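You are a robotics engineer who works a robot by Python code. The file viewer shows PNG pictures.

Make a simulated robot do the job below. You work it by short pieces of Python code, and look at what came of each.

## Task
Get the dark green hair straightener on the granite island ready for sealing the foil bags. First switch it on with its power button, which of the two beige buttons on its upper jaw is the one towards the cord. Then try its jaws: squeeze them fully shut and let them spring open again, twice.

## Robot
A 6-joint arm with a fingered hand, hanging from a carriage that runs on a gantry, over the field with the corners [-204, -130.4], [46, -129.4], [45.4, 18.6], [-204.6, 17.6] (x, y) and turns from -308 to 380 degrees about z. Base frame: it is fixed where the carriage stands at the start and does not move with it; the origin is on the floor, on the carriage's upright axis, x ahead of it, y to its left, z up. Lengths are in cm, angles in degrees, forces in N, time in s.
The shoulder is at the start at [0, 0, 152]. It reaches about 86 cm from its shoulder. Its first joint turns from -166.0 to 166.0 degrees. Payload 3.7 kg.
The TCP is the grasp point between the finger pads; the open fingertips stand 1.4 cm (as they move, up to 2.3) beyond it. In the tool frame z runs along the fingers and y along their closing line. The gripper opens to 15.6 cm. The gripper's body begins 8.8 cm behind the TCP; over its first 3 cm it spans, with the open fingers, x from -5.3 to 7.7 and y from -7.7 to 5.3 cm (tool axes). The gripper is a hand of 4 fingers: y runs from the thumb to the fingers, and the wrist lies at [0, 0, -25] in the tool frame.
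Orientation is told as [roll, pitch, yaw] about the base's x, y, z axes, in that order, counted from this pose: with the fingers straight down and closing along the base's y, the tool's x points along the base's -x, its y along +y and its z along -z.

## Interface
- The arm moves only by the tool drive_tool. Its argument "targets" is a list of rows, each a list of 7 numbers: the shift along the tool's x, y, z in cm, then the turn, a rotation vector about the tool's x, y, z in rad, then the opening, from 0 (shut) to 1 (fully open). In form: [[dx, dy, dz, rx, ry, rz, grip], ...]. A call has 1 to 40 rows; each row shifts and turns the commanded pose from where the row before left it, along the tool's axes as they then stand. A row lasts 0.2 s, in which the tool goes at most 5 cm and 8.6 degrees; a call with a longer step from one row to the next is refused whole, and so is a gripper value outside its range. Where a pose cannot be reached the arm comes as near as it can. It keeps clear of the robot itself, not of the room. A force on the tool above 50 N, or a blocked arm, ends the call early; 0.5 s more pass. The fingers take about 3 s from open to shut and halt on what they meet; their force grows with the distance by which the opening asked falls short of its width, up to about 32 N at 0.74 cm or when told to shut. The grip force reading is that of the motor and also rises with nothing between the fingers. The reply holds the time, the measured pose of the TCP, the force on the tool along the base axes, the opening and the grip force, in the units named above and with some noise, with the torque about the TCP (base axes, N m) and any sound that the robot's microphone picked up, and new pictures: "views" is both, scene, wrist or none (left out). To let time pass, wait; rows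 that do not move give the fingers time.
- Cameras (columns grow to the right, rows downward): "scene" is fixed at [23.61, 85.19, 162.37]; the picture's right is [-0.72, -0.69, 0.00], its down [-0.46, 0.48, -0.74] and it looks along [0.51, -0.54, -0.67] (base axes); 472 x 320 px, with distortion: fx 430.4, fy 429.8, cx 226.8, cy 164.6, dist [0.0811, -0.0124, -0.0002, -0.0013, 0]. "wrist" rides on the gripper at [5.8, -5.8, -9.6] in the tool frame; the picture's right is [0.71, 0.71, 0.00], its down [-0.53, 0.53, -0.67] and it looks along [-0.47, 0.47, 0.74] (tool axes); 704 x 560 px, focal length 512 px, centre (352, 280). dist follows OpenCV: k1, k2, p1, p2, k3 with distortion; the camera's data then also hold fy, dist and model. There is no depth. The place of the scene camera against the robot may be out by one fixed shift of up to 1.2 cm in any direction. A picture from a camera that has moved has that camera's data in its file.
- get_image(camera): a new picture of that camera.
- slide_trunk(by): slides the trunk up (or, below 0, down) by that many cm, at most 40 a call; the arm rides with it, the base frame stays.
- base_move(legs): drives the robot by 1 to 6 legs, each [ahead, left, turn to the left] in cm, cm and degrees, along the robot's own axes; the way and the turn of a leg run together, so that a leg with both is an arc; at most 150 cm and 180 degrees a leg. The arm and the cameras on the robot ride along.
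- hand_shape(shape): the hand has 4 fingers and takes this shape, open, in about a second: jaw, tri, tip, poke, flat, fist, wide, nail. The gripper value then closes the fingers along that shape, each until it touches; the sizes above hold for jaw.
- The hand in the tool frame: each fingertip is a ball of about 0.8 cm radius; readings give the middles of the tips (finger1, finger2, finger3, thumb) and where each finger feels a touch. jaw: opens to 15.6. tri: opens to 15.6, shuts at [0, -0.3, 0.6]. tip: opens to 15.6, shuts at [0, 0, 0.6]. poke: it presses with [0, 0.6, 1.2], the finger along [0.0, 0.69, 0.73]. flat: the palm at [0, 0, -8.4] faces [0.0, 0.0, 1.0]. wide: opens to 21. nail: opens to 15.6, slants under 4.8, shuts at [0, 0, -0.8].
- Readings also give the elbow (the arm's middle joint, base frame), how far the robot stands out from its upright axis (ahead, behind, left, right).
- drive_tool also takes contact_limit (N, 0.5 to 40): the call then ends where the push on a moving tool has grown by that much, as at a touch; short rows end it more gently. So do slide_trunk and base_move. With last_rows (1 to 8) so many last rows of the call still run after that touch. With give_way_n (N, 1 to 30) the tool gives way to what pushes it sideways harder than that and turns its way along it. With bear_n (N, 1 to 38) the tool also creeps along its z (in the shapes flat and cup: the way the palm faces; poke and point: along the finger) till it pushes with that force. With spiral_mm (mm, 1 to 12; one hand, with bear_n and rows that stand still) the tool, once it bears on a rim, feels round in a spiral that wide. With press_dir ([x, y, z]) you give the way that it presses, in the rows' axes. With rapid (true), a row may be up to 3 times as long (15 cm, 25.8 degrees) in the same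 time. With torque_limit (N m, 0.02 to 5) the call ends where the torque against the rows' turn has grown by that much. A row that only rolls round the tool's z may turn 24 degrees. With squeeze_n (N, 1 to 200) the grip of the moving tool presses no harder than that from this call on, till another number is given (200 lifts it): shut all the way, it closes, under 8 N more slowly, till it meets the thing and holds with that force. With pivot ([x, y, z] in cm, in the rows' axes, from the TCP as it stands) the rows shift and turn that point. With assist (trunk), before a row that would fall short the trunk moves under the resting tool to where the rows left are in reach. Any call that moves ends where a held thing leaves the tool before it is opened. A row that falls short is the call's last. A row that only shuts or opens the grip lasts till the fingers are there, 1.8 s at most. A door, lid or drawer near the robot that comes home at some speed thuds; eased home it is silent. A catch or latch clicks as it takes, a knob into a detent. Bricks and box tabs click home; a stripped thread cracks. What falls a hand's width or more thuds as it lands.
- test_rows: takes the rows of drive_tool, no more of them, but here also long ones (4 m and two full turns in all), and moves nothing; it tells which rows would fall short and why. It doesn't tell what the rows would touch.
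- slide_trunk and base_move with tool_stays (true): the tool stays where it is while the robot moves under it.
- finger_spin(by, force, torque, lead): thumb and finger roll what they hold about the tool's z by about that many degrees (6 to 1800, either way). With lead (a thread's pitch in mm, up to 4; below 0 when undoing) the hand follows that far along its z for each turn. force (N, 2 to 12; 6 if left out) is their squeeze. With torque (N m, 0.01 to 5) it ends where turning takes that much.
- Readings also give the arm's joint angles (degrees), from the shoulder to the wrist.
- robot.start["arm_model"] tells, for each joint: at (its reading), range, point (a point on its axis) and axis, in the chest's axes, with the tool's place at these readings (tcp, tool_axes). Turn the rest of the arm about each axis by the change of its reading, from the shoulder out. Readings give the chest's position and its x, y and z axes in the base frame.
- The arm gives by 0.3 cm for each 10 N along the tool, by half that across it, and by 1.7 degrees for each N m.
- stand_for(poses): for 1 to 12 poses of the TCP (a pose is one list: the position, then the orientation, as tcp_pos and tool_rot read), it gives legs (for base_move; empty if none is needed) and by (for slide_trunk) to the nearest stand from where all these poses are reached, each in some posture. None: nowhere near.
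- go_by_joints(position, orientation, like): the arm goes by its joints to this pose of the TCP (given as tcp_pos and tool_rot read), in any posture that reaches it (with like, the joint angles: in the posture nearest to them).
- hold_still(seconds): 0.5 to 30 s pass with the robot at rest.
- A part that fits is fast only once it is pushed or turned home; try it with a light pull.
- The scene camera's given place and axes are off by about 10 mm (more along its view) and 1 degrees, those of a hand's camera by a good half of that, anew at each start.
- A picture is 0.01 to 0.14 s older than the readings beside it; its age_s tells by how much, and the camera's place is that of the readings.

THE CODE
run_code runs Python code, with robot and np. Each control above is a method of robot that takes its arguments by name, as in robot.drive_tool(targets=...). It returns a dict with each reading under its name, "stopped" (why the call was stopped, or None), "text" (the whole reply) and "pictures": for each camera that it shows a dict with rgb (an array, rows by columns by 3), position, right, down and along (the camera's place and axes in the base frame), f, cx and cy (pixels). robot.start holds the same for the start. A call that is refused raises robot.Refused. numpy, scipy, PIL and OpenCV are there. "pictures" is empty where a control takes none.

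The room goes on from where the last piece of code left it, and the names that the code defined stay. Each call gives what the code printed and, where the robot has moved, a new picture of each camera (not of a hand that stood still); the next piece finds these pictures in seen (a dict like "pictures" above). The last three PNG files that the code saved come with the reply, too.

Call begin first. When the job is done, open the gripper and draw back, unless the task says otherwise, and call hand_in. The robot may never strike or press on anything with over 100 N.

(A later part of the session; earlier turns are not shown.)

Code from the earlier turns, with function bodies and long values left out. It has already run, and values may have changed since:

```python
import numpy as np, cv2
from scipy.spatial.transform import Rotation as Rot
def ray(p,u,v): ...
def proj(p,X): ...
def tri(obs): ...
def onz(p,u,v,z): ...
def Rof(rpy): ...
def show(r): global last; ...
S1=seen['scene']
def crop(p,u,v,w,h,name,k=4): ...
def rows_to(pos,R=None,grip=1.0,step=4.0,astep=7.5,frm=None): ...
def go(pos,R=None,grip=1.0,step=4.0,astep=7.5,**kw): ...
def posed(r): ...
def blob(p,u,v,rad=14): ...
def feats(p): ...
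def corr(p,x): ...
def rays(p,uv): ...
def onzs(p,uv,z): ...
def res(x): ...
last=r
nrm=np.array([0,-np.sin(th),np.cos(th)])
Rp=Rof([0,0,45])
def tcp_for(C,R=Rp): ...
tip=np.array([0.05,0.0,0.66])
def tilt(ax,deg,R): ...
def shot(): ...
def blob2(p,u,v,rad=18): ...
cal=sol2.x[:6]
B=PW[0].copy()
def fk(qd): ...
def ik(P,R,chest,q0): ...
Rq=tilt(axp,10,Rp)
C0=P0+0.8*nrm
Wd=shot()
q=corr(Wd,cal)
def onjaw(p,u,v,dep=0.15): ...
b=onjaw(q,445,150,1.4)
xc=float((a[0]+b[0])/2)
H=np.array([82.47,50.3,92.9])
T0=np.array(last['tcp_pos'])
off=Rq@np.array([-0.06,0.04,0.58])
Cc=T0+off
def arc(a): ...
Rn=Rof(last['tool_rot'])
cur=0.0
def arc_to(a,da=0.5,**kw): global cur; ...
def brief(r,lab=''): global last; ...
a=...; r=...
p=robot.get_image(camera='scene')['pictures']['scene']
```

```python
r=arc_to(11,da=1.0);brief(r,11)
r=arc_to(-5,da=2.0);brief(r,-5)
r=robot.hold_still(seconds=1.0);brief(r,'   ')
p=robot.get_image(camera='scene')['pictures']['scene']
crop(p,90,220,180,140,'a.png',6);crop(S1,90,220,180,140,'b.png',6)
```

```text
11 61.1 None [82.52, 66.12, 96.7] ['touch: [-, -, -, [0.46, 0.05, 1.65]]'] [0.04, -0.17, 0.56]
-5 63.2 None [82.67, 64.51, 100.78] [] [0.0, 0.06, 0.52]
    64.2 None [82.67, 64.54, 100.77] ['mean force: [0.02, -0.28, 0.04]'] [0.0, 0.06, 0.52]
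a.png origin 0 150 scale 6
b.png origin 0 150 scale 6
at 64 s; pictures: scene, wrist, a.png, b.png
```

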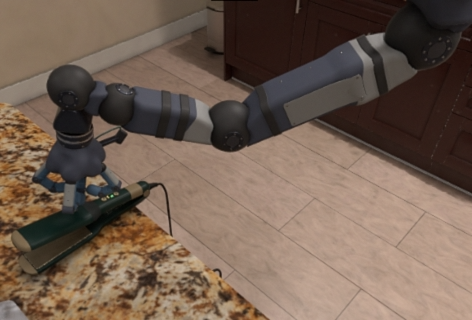

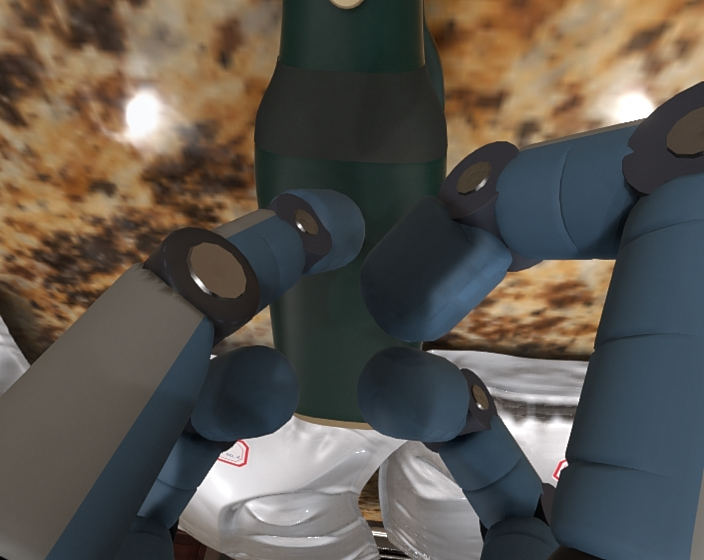

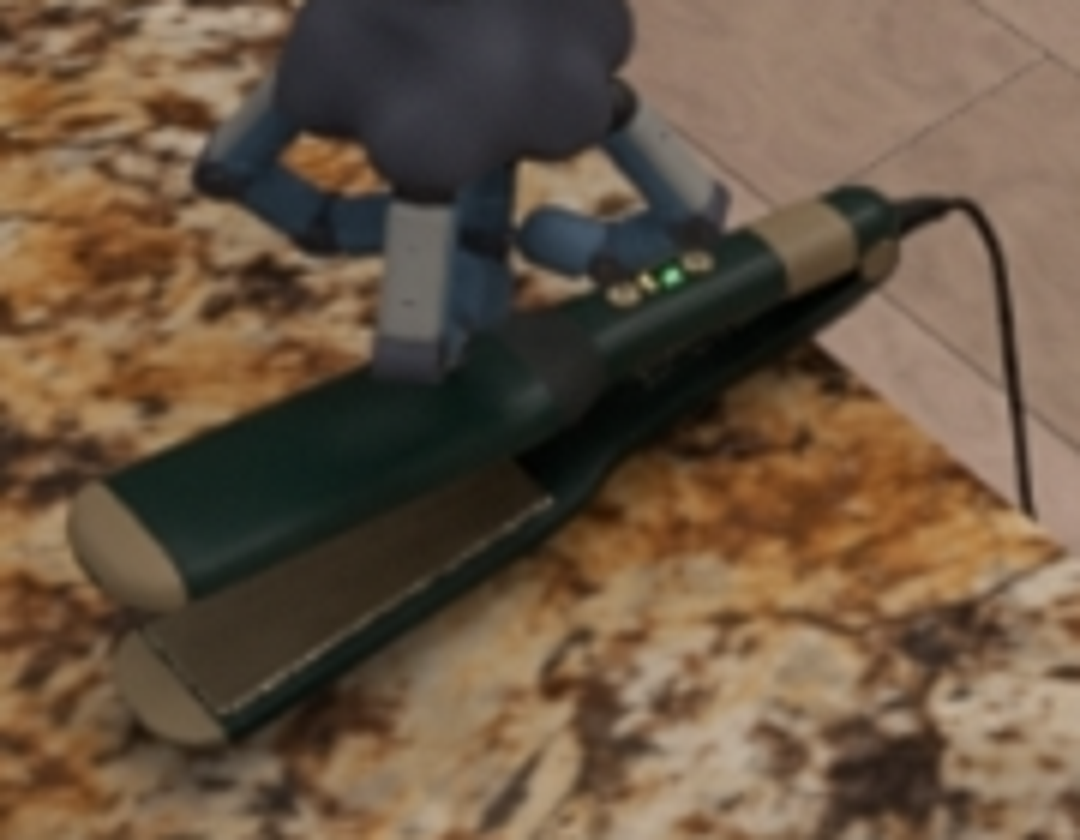

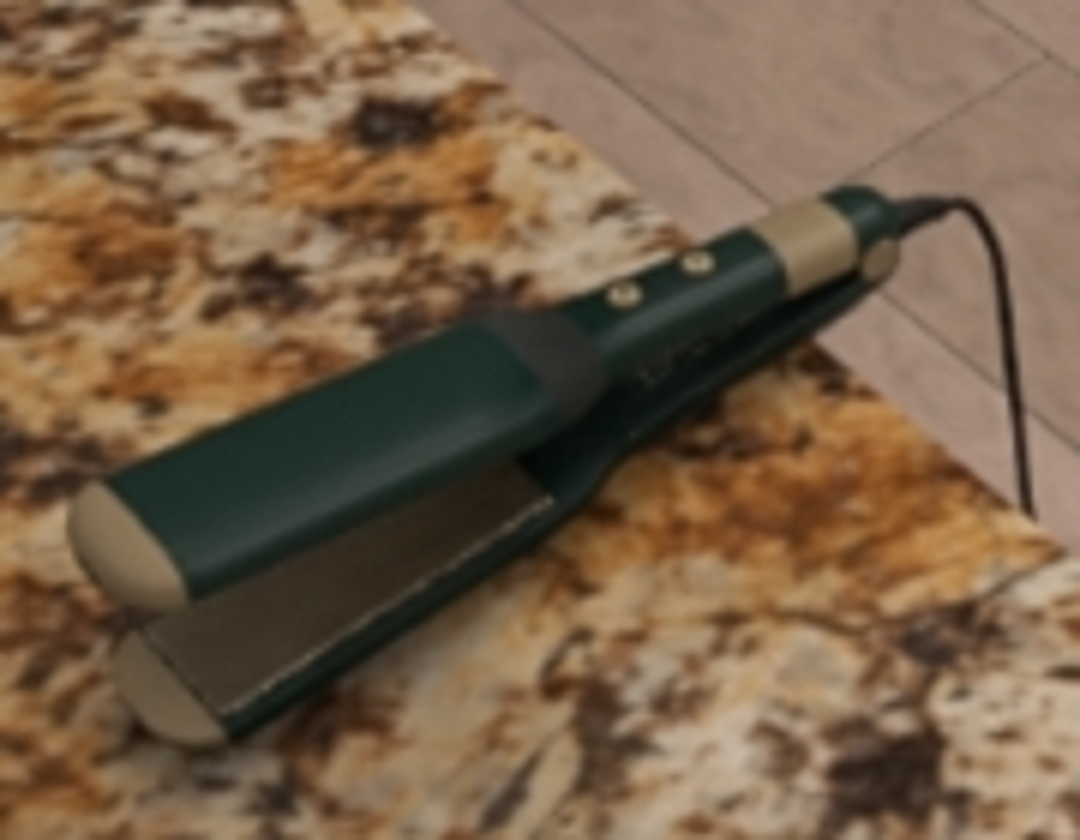

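```python
r=go(arc(-3)+[-0.03,0,0],Rn,grip=0.0,step=0.5);cur=-3.0
r=arc_to(9,da=0.7,contact_limit=8);brief(r,9)
if not r['stopped']:
    for a in (11,12,12.7,13.4):
        r=arc_to(a,da=0.4,contact_limit=6);brief(r,a)
        st=r['stopped']
        r=robot.hold_still(seconds=0.5);brief(r,'   ')
        mf=r.get('mean force',r['contact_force'])
        if st or mf[2]>8: break
p=robot.get_image(camera='scene')['pictures']['scene']
crop(p,90,220,180,140,'a.png',6)
```

```text
{'time': 65.0, 'stopped': None, 'tcp_pos': [82.37, 64.73, 100.38], 'tool_rot': [1.3, -9.9, 45.0], 'contact_force': [-0.3, 0.5, -0.4], 'moment': [0.01, -0.02, -0.01], 'opening': 0.0, 'grasp_force': 0.1, 'joint angles': [-51.1, 57.4, 0.0, 60.4, 0.6, -107.8, -84.4]}
9 68.9 None [82.17, 65.75, 97.27] ['touch: [-, -, -, [0.41, 0.08, 1.53]]', 'heard: click'] [0.0, 0.06, 0.52]
11 70.1 None [82.23, 65.84, 96.98] ['touch: [-, -, -, [0.55, 0.08, 1.54]]'] [-0.04, -0.06, 0.65]
    70.6 None [82.24, 65.82, 96.96] ['mean force: [-0.53, -0.63, 3.11]', 'touch: [-, -, -, [0.51, 0.07, 1.68]]'] [0.0, 0.06, 0.57]
12 71.5 None [82.28, 65.99, 96.54] ['touch: [-, -, -, [0.51, 0.07, 1.53]]'] [0.0, 0.06, 0.57]
    72.0 None [82.28, 65.99, 96.54] ['mean force: [-0.87, -0.56, 3.54]', 'touch: [-, -, -, [0.55, 0.12, 1.55]]'] [0.0, 0.06, 0.57]
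12.7 73.2 stopped in row 2: the force on the tool changed by as much as was asked; the commanded pose now lies on the row's line, as far along as the tool got [82.3, 65.94, 96.73] ['touch: [-, -, -, [0.53, 0.15, 1.62]]'] [0.0, 0.06, 0.57]
    73.8 None [82.28, 65.96, 96.74] ['mean force: [-1.26, -0.17, 3.4]', 'touch: [-, -, -, [0.46, -0.04, 1.57]]'] [0.0, 0.06, 0.57]
a.png origin 0 150 scale 6
at 74 s; pictures: scene, wrist, a.png
```

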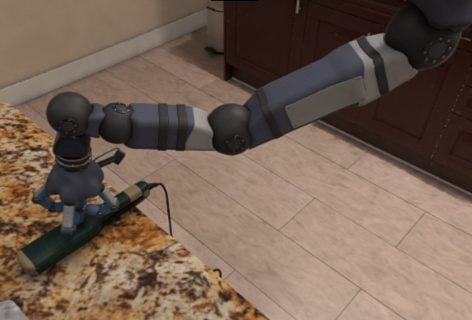

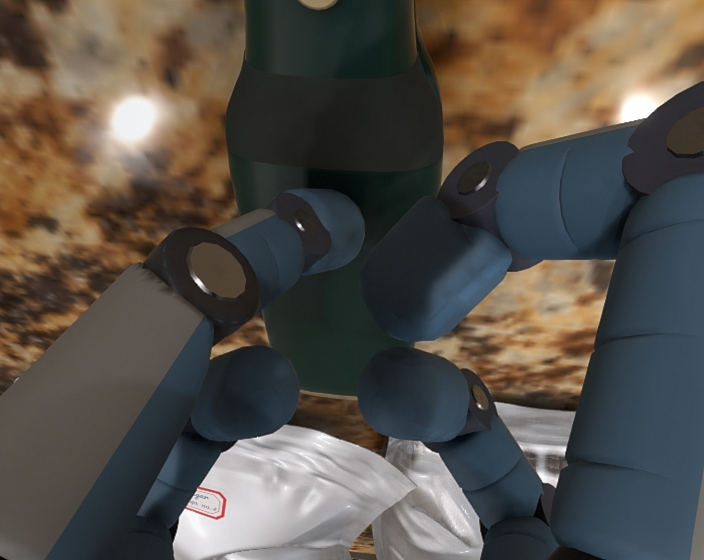

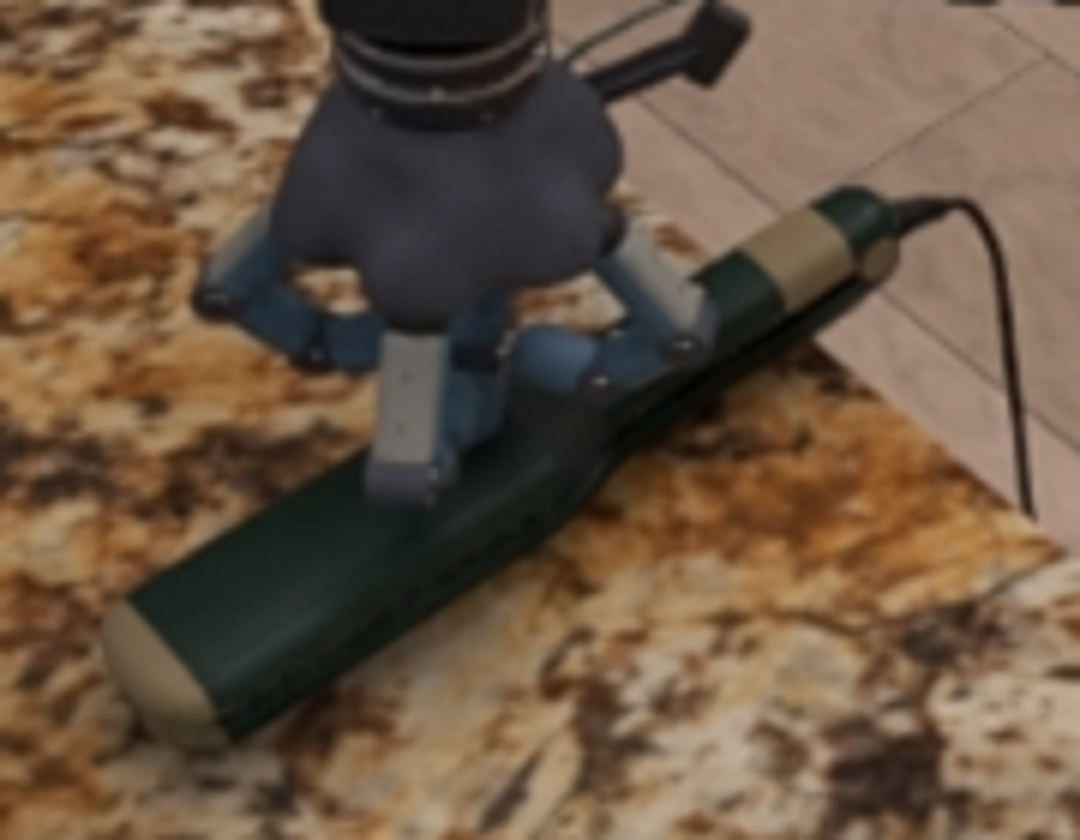

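```python
d=Rn.T@np.array([0,0.0,-0.1])
for i in range(5):
    r=robot.drive_tool(targets=[[*map(float,d),0,0,0,0.0]]);brief(r,i)
    r=robot.hold_still(seconds=0.5);brief(r,'   ')
    if r['mean force'][2]>8: break
p=robot.get_image(camera='scene')['pictures']['scene']
crop(p,90,220,180,140,'a.png',6)
```

```text
0 74.1 None [82.34, 66.01, 96.55] ['touch: [-, -, -, [0.51, 0.02, 1.54]]'] [0.0, 0.06, 0.57]
    74.6 None [82.35, 66.01, 96.55] ['mean force: [-0.92, -0.29, 3.65]', 'touch: [-, -, -, [0.51, 0.0, 1.44]]'] [0.0, 0.06, 0.57]
1 75.2 None [82.39, 65.98, 96.62] ['touch: [-, -, -, [0.53, 0.13, 1.58]]'] [0.0, 0.06, 0.57]
    75.7 None [82.4, 65.98, 96.61] ['mean force: [-0.79, -0.98, 5.4]', 'touch: [-, -, -, [0.57, 0.01, 1.51]]'] [0.0, 0.06, 0.57]
2 76.1 None [82.42, 65.97, 96.59] ['touch: [-, -, -, [0.51, 0.14, 1.52]]'] [0.0, 0.13, 0.55]
    76.6 None [82.42, 65.96, 96.62] ['mean force: [-1.08, -2.63, 7.38]', 'touch: [-, -, -, [0.43, 0.09, 1.45]]'] [0.0, 0.13, 0.55]
3 77.3 None [82.42, 65.97, 96.57] ['touch: [-, -, -, [0.53, 0.15, 1.5]]'] [0.02, -0.02, 0.65]
    77.8 None [82.3, 66.01, 96.53] ['mean force: [-1.7, -1.61, 7.27]', 'touch: [-, -, -, [0.53, 0.13, 1.45]]'] [0.02, -0.02, 0.65]
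4 78.3 None [82.3, 65.99, 96.58] ['touch: [-, -, -, [0.46, 0.08, 1.56]]'] [-0.02, 0.08, 0.62]
    78.8 None [82.3, 65.99, 96.58] ['mean force: [-0.52, -2.36, 10.75]', 'touch: [-, -, -, [0.45, 0.16, 1.45]]'] [-0.02, 0.08, 0.62]
a.png origin 0 150 scale 6
at 79 s; pictures: scene, wrist, a.png
```

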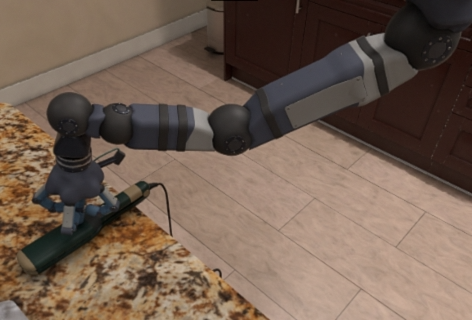

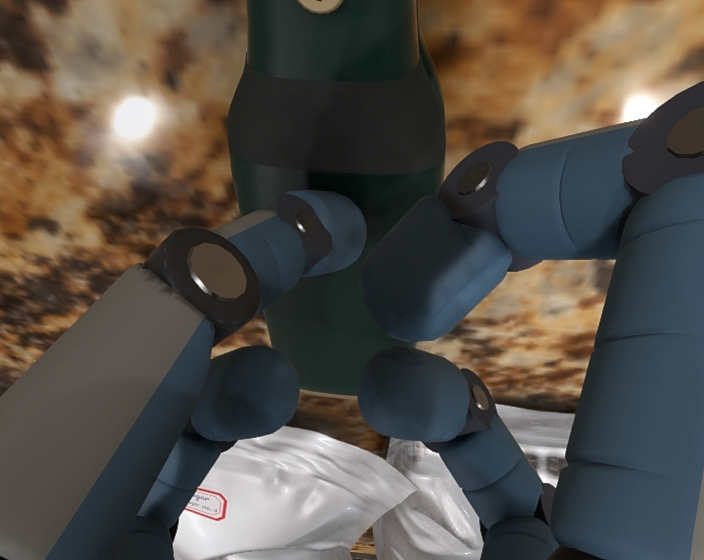

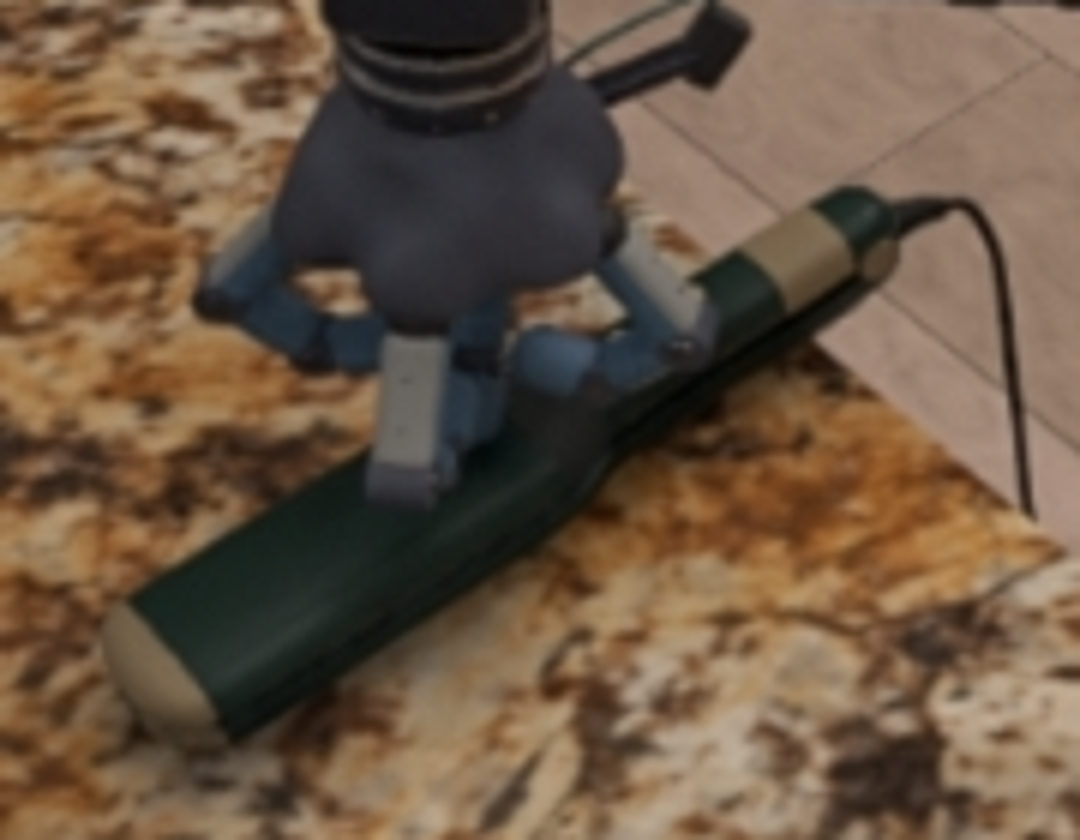

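```python
cur=13.0
r=arc_to(11,da=1.0);brief(r,11)
r=arc_to(-6,da=2.0);brief(r,-6)
r=show(robot.slide_trunk(by=14))
r=go([82.3,52,113],Rp,grip=0.0)
r=show(robot.hand_shape(shape='jaw'))
r=show(robot.drive_tool(targets=[[0,0,0,0,0,0,1.0]]*2,views='both'))
We=posed(r);print(r['shape'])
uv=proj(corr(We,cal),B);print(uv)
crop(We,uv[0],uv[1]+20,140,140,'a.png',6)
crop(r['pictures']['scene'],90,220,180,140,'b.png',6)
```

```text
11 79.7 None [82.32, 66.02, 96.7] ['touch: [-, -, -, [0.48, -0.19, 1.67]]'] [-0.03, -0.18, 0.69]
-6 81.9 None [82.14, 64.28, 101.2] [] [0.06, -0.06, 0.72]
{'time': 84.2, 'stopped': None, 'tcp_pos': [82.23, 64.37, 115.05], 'tool_rot': [1.3, -9.9, 45.0], 'contact_force': [0.9, -0.5, -0.5], 'moment': [-0.01, 0.0, 0.01], 'opening': 0.0, 'grasp_force': 0.0, 'joint angles': [-50.9, 57.2, 0.0, 62.8, 0.7, -110.0, -84.7]}
{'time': 84.9, 'stopped': None, 'tcp_pos': [82.34, 61.08, 114.41], 'tool_rot': [0.5, -7.3, 44.7], 'contact_force': [-0.2, 0.0, 0.4], 'moment': [-0.02, -0.01, 0.0], 'opening': 0.0, 'grasp_force': 0.1, 'joint angles': [-48.7, 54.4, 0.0, 68.5, -0.1, -115.6, -85.8]}
['out of reach, approached as far as the arm can: row 2 (row 2: joint 5 at its end (1 is at the shoulder); short by 2.9 cm and 2.0 degrees)']
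{'time': 85.8, 'stopped': None, 'tcp_pos': [82.33, 61.05, 114.38], 'tool_rot': [0.5, -7.2, 44.7], 'contact_force': [-0.4, -0.3, -0.7], 'moment': [-0.04, 0.02, 0.01], 'opening': 14.91, 'grasp_force': 0.2, 'joint angles': [-48.7, 54.4, 0.0, 68.4, -0.2, -115.6, -85.7]}
{'time': 86.4, 'stopped': None, 'tcp_pos': [82.34, 61.06, 114.39], 'tool_rot': [0.5, -7.2, 44.7], 'contact_force': [0.4, -0.3, -0.6], 'moment': [0.0, -0.01, -0.01], 'opening': 15.41, 'grasp_force': 0.0, 'joint angles': [-48.7, 54.4, 0.0, 68.4, -0.2, -115.6, -85.7]}
['mean force: [-0.25, -0.24, -0.11]']
jaw
[ 370.07972571 -113.24119811]
a.png origin 300 -163 scale 6
b.png origin 0 150 scale 6
at 86 s; pictures: scene, wrist, a.png, b.png
```

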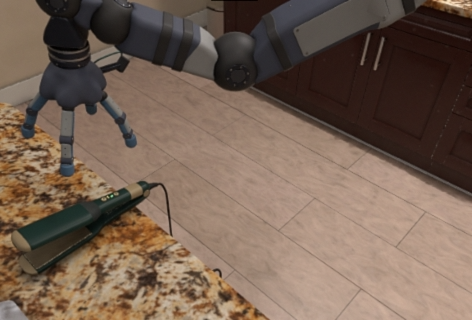

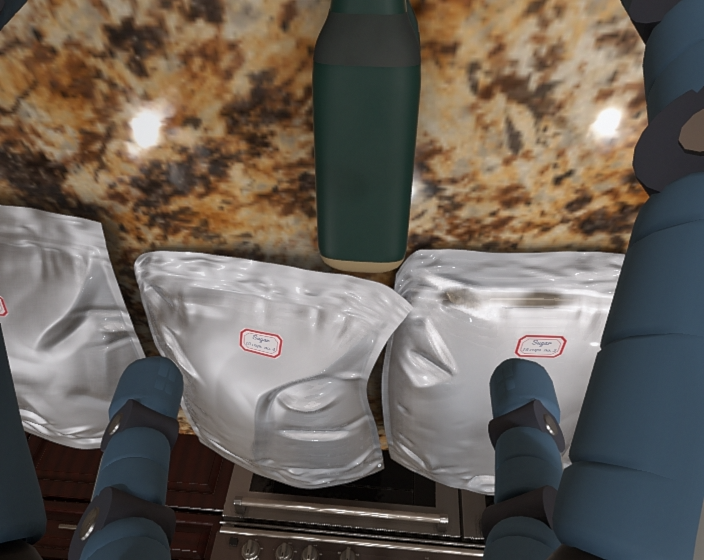

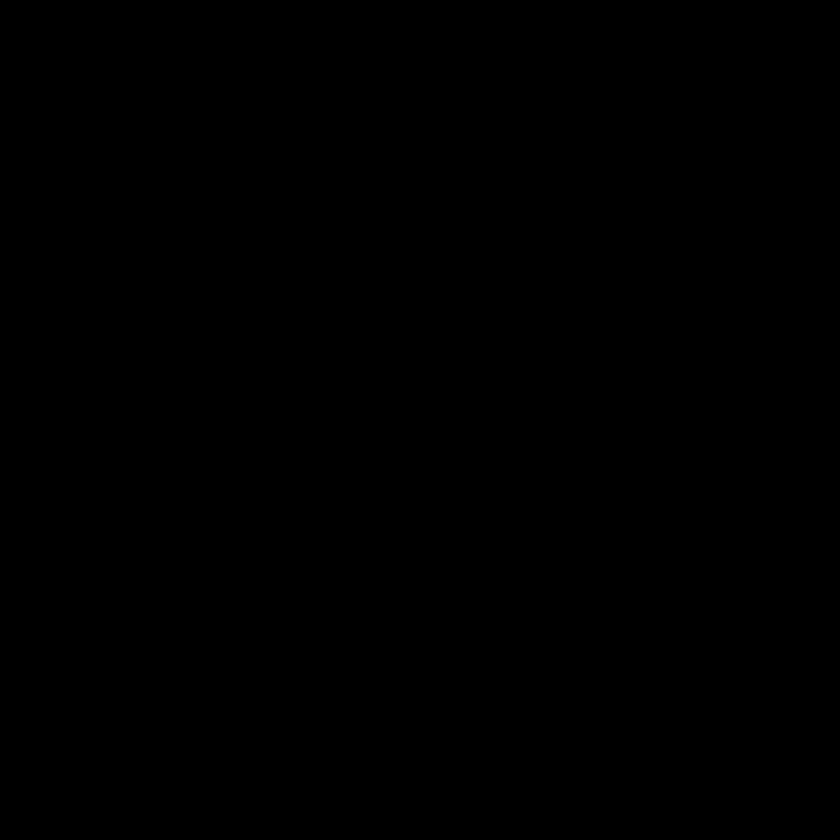

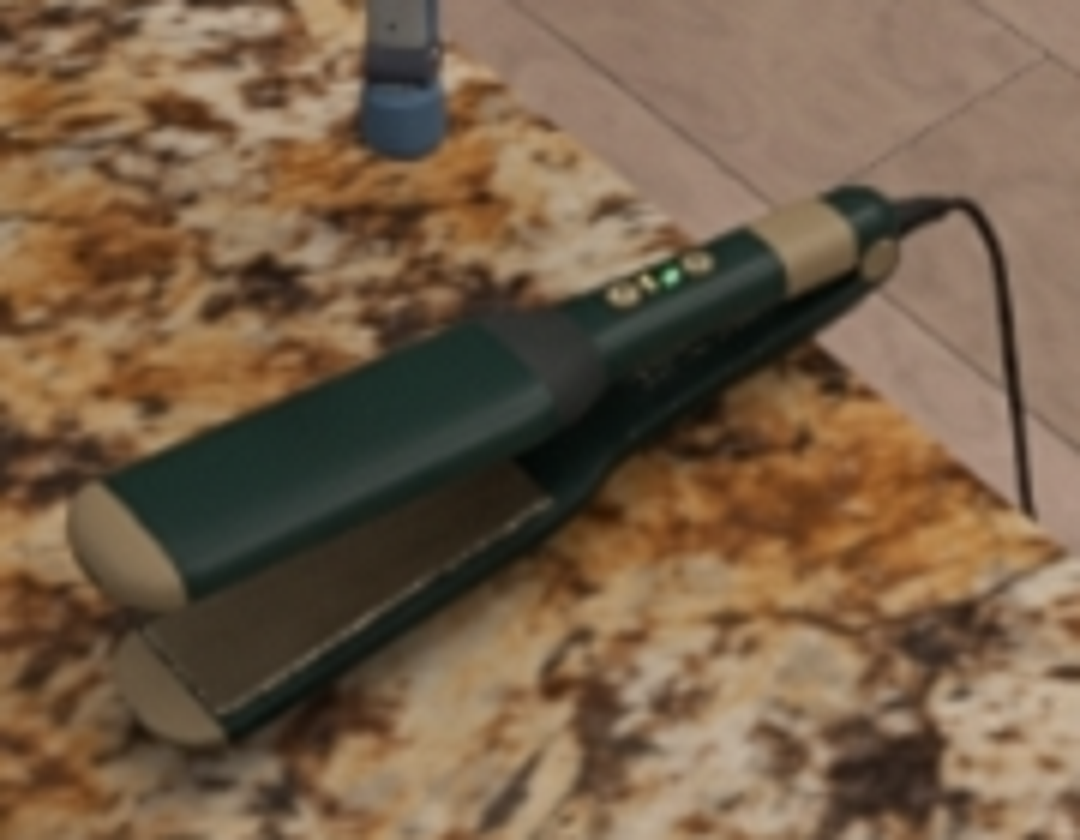

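```python
r=show(robot.base_move(legs=[[-3,-25,0]]))
r=show(robot.drive_tool(targets=[[0,0,0,0,0,0,1.0]]*2,views='both'))
We=posed(r)
uv=proj(corr(We,cal),B);print(uv)
crop(We,uv[0],uv[1]+15,120,120,'a.png',7)
```

```text
{'time': 88.3, 'stopped': None, 'tcp_pos': [79.37, 36.01, 114.53], 'tool_rot': [0.5, -7.3, 44.7], 'contact_force': [-0.2, 0.2, 0.4], 'moment': [0.0, -0.01, 0.0], 'opening': 15.41, 'grasp_force': 0.1, 'joint angles': [-48.7, 54.4, 0.0, 68.4, -0.1, -115.5, -85.7]}
{'time': 88.8, 'stopped': None, 'tcp_pos': [79.38, 35.97, 114.53], 'tool_rot': [0.5, -7.2, 44.7], 'contact_force': [-0.7, 0.1, -0.1], 'moment': [0.03, -0.02, -0.02], 'opening': 15.41, 'grasp_force': 0.1, 'joint angles': [-48.7, 54.4, 0.0, 68.4, -0.2, -115.6, -85.7]}
['mean force: [0.07, -0.41, 0.27]']
[327.30911993 279.65834153]
a.png origin 267 234 scale 7
at 89 s; pictures: scene, wrist, a.png
```

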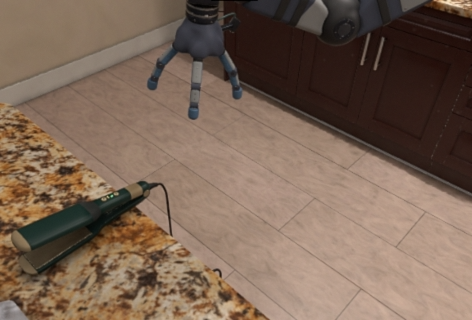

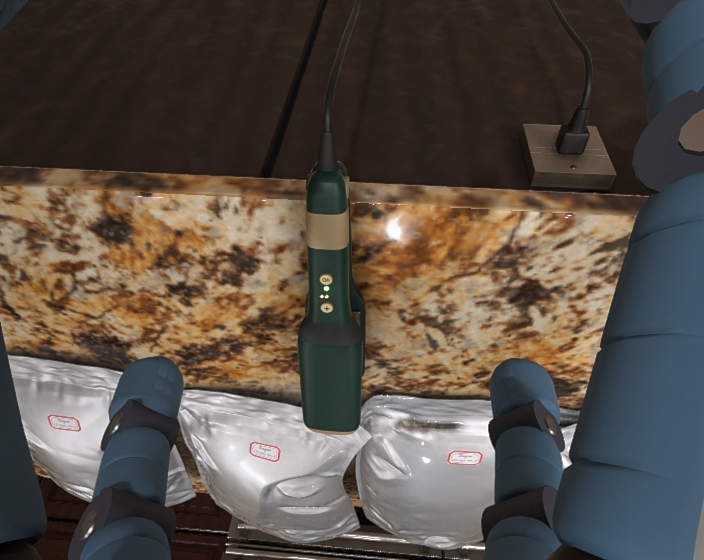

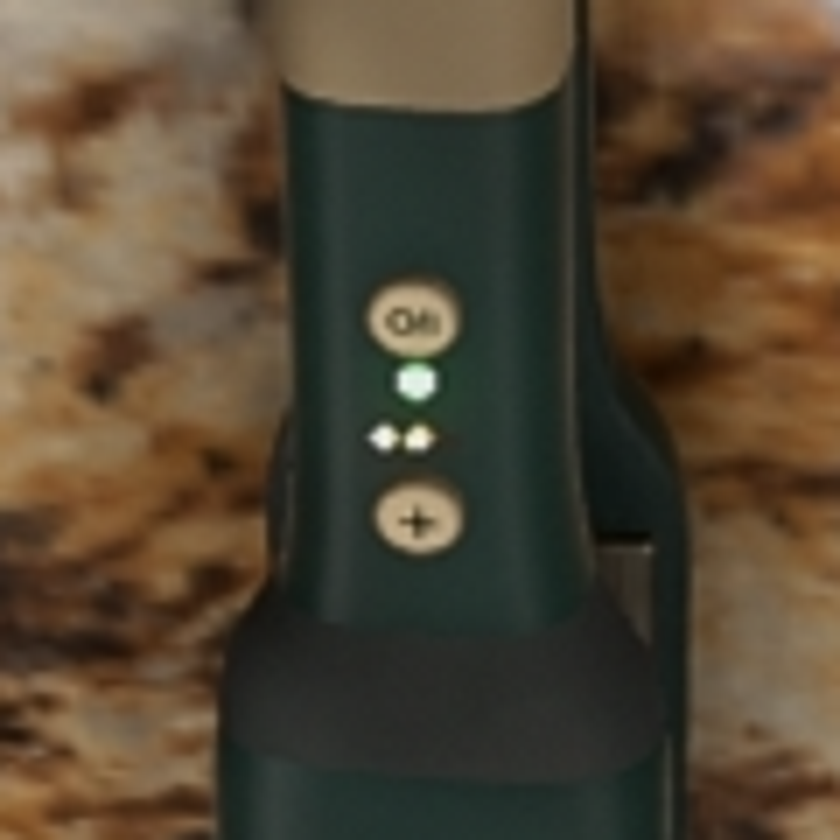

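Request:
hand_in()

```text
Handed in.
```

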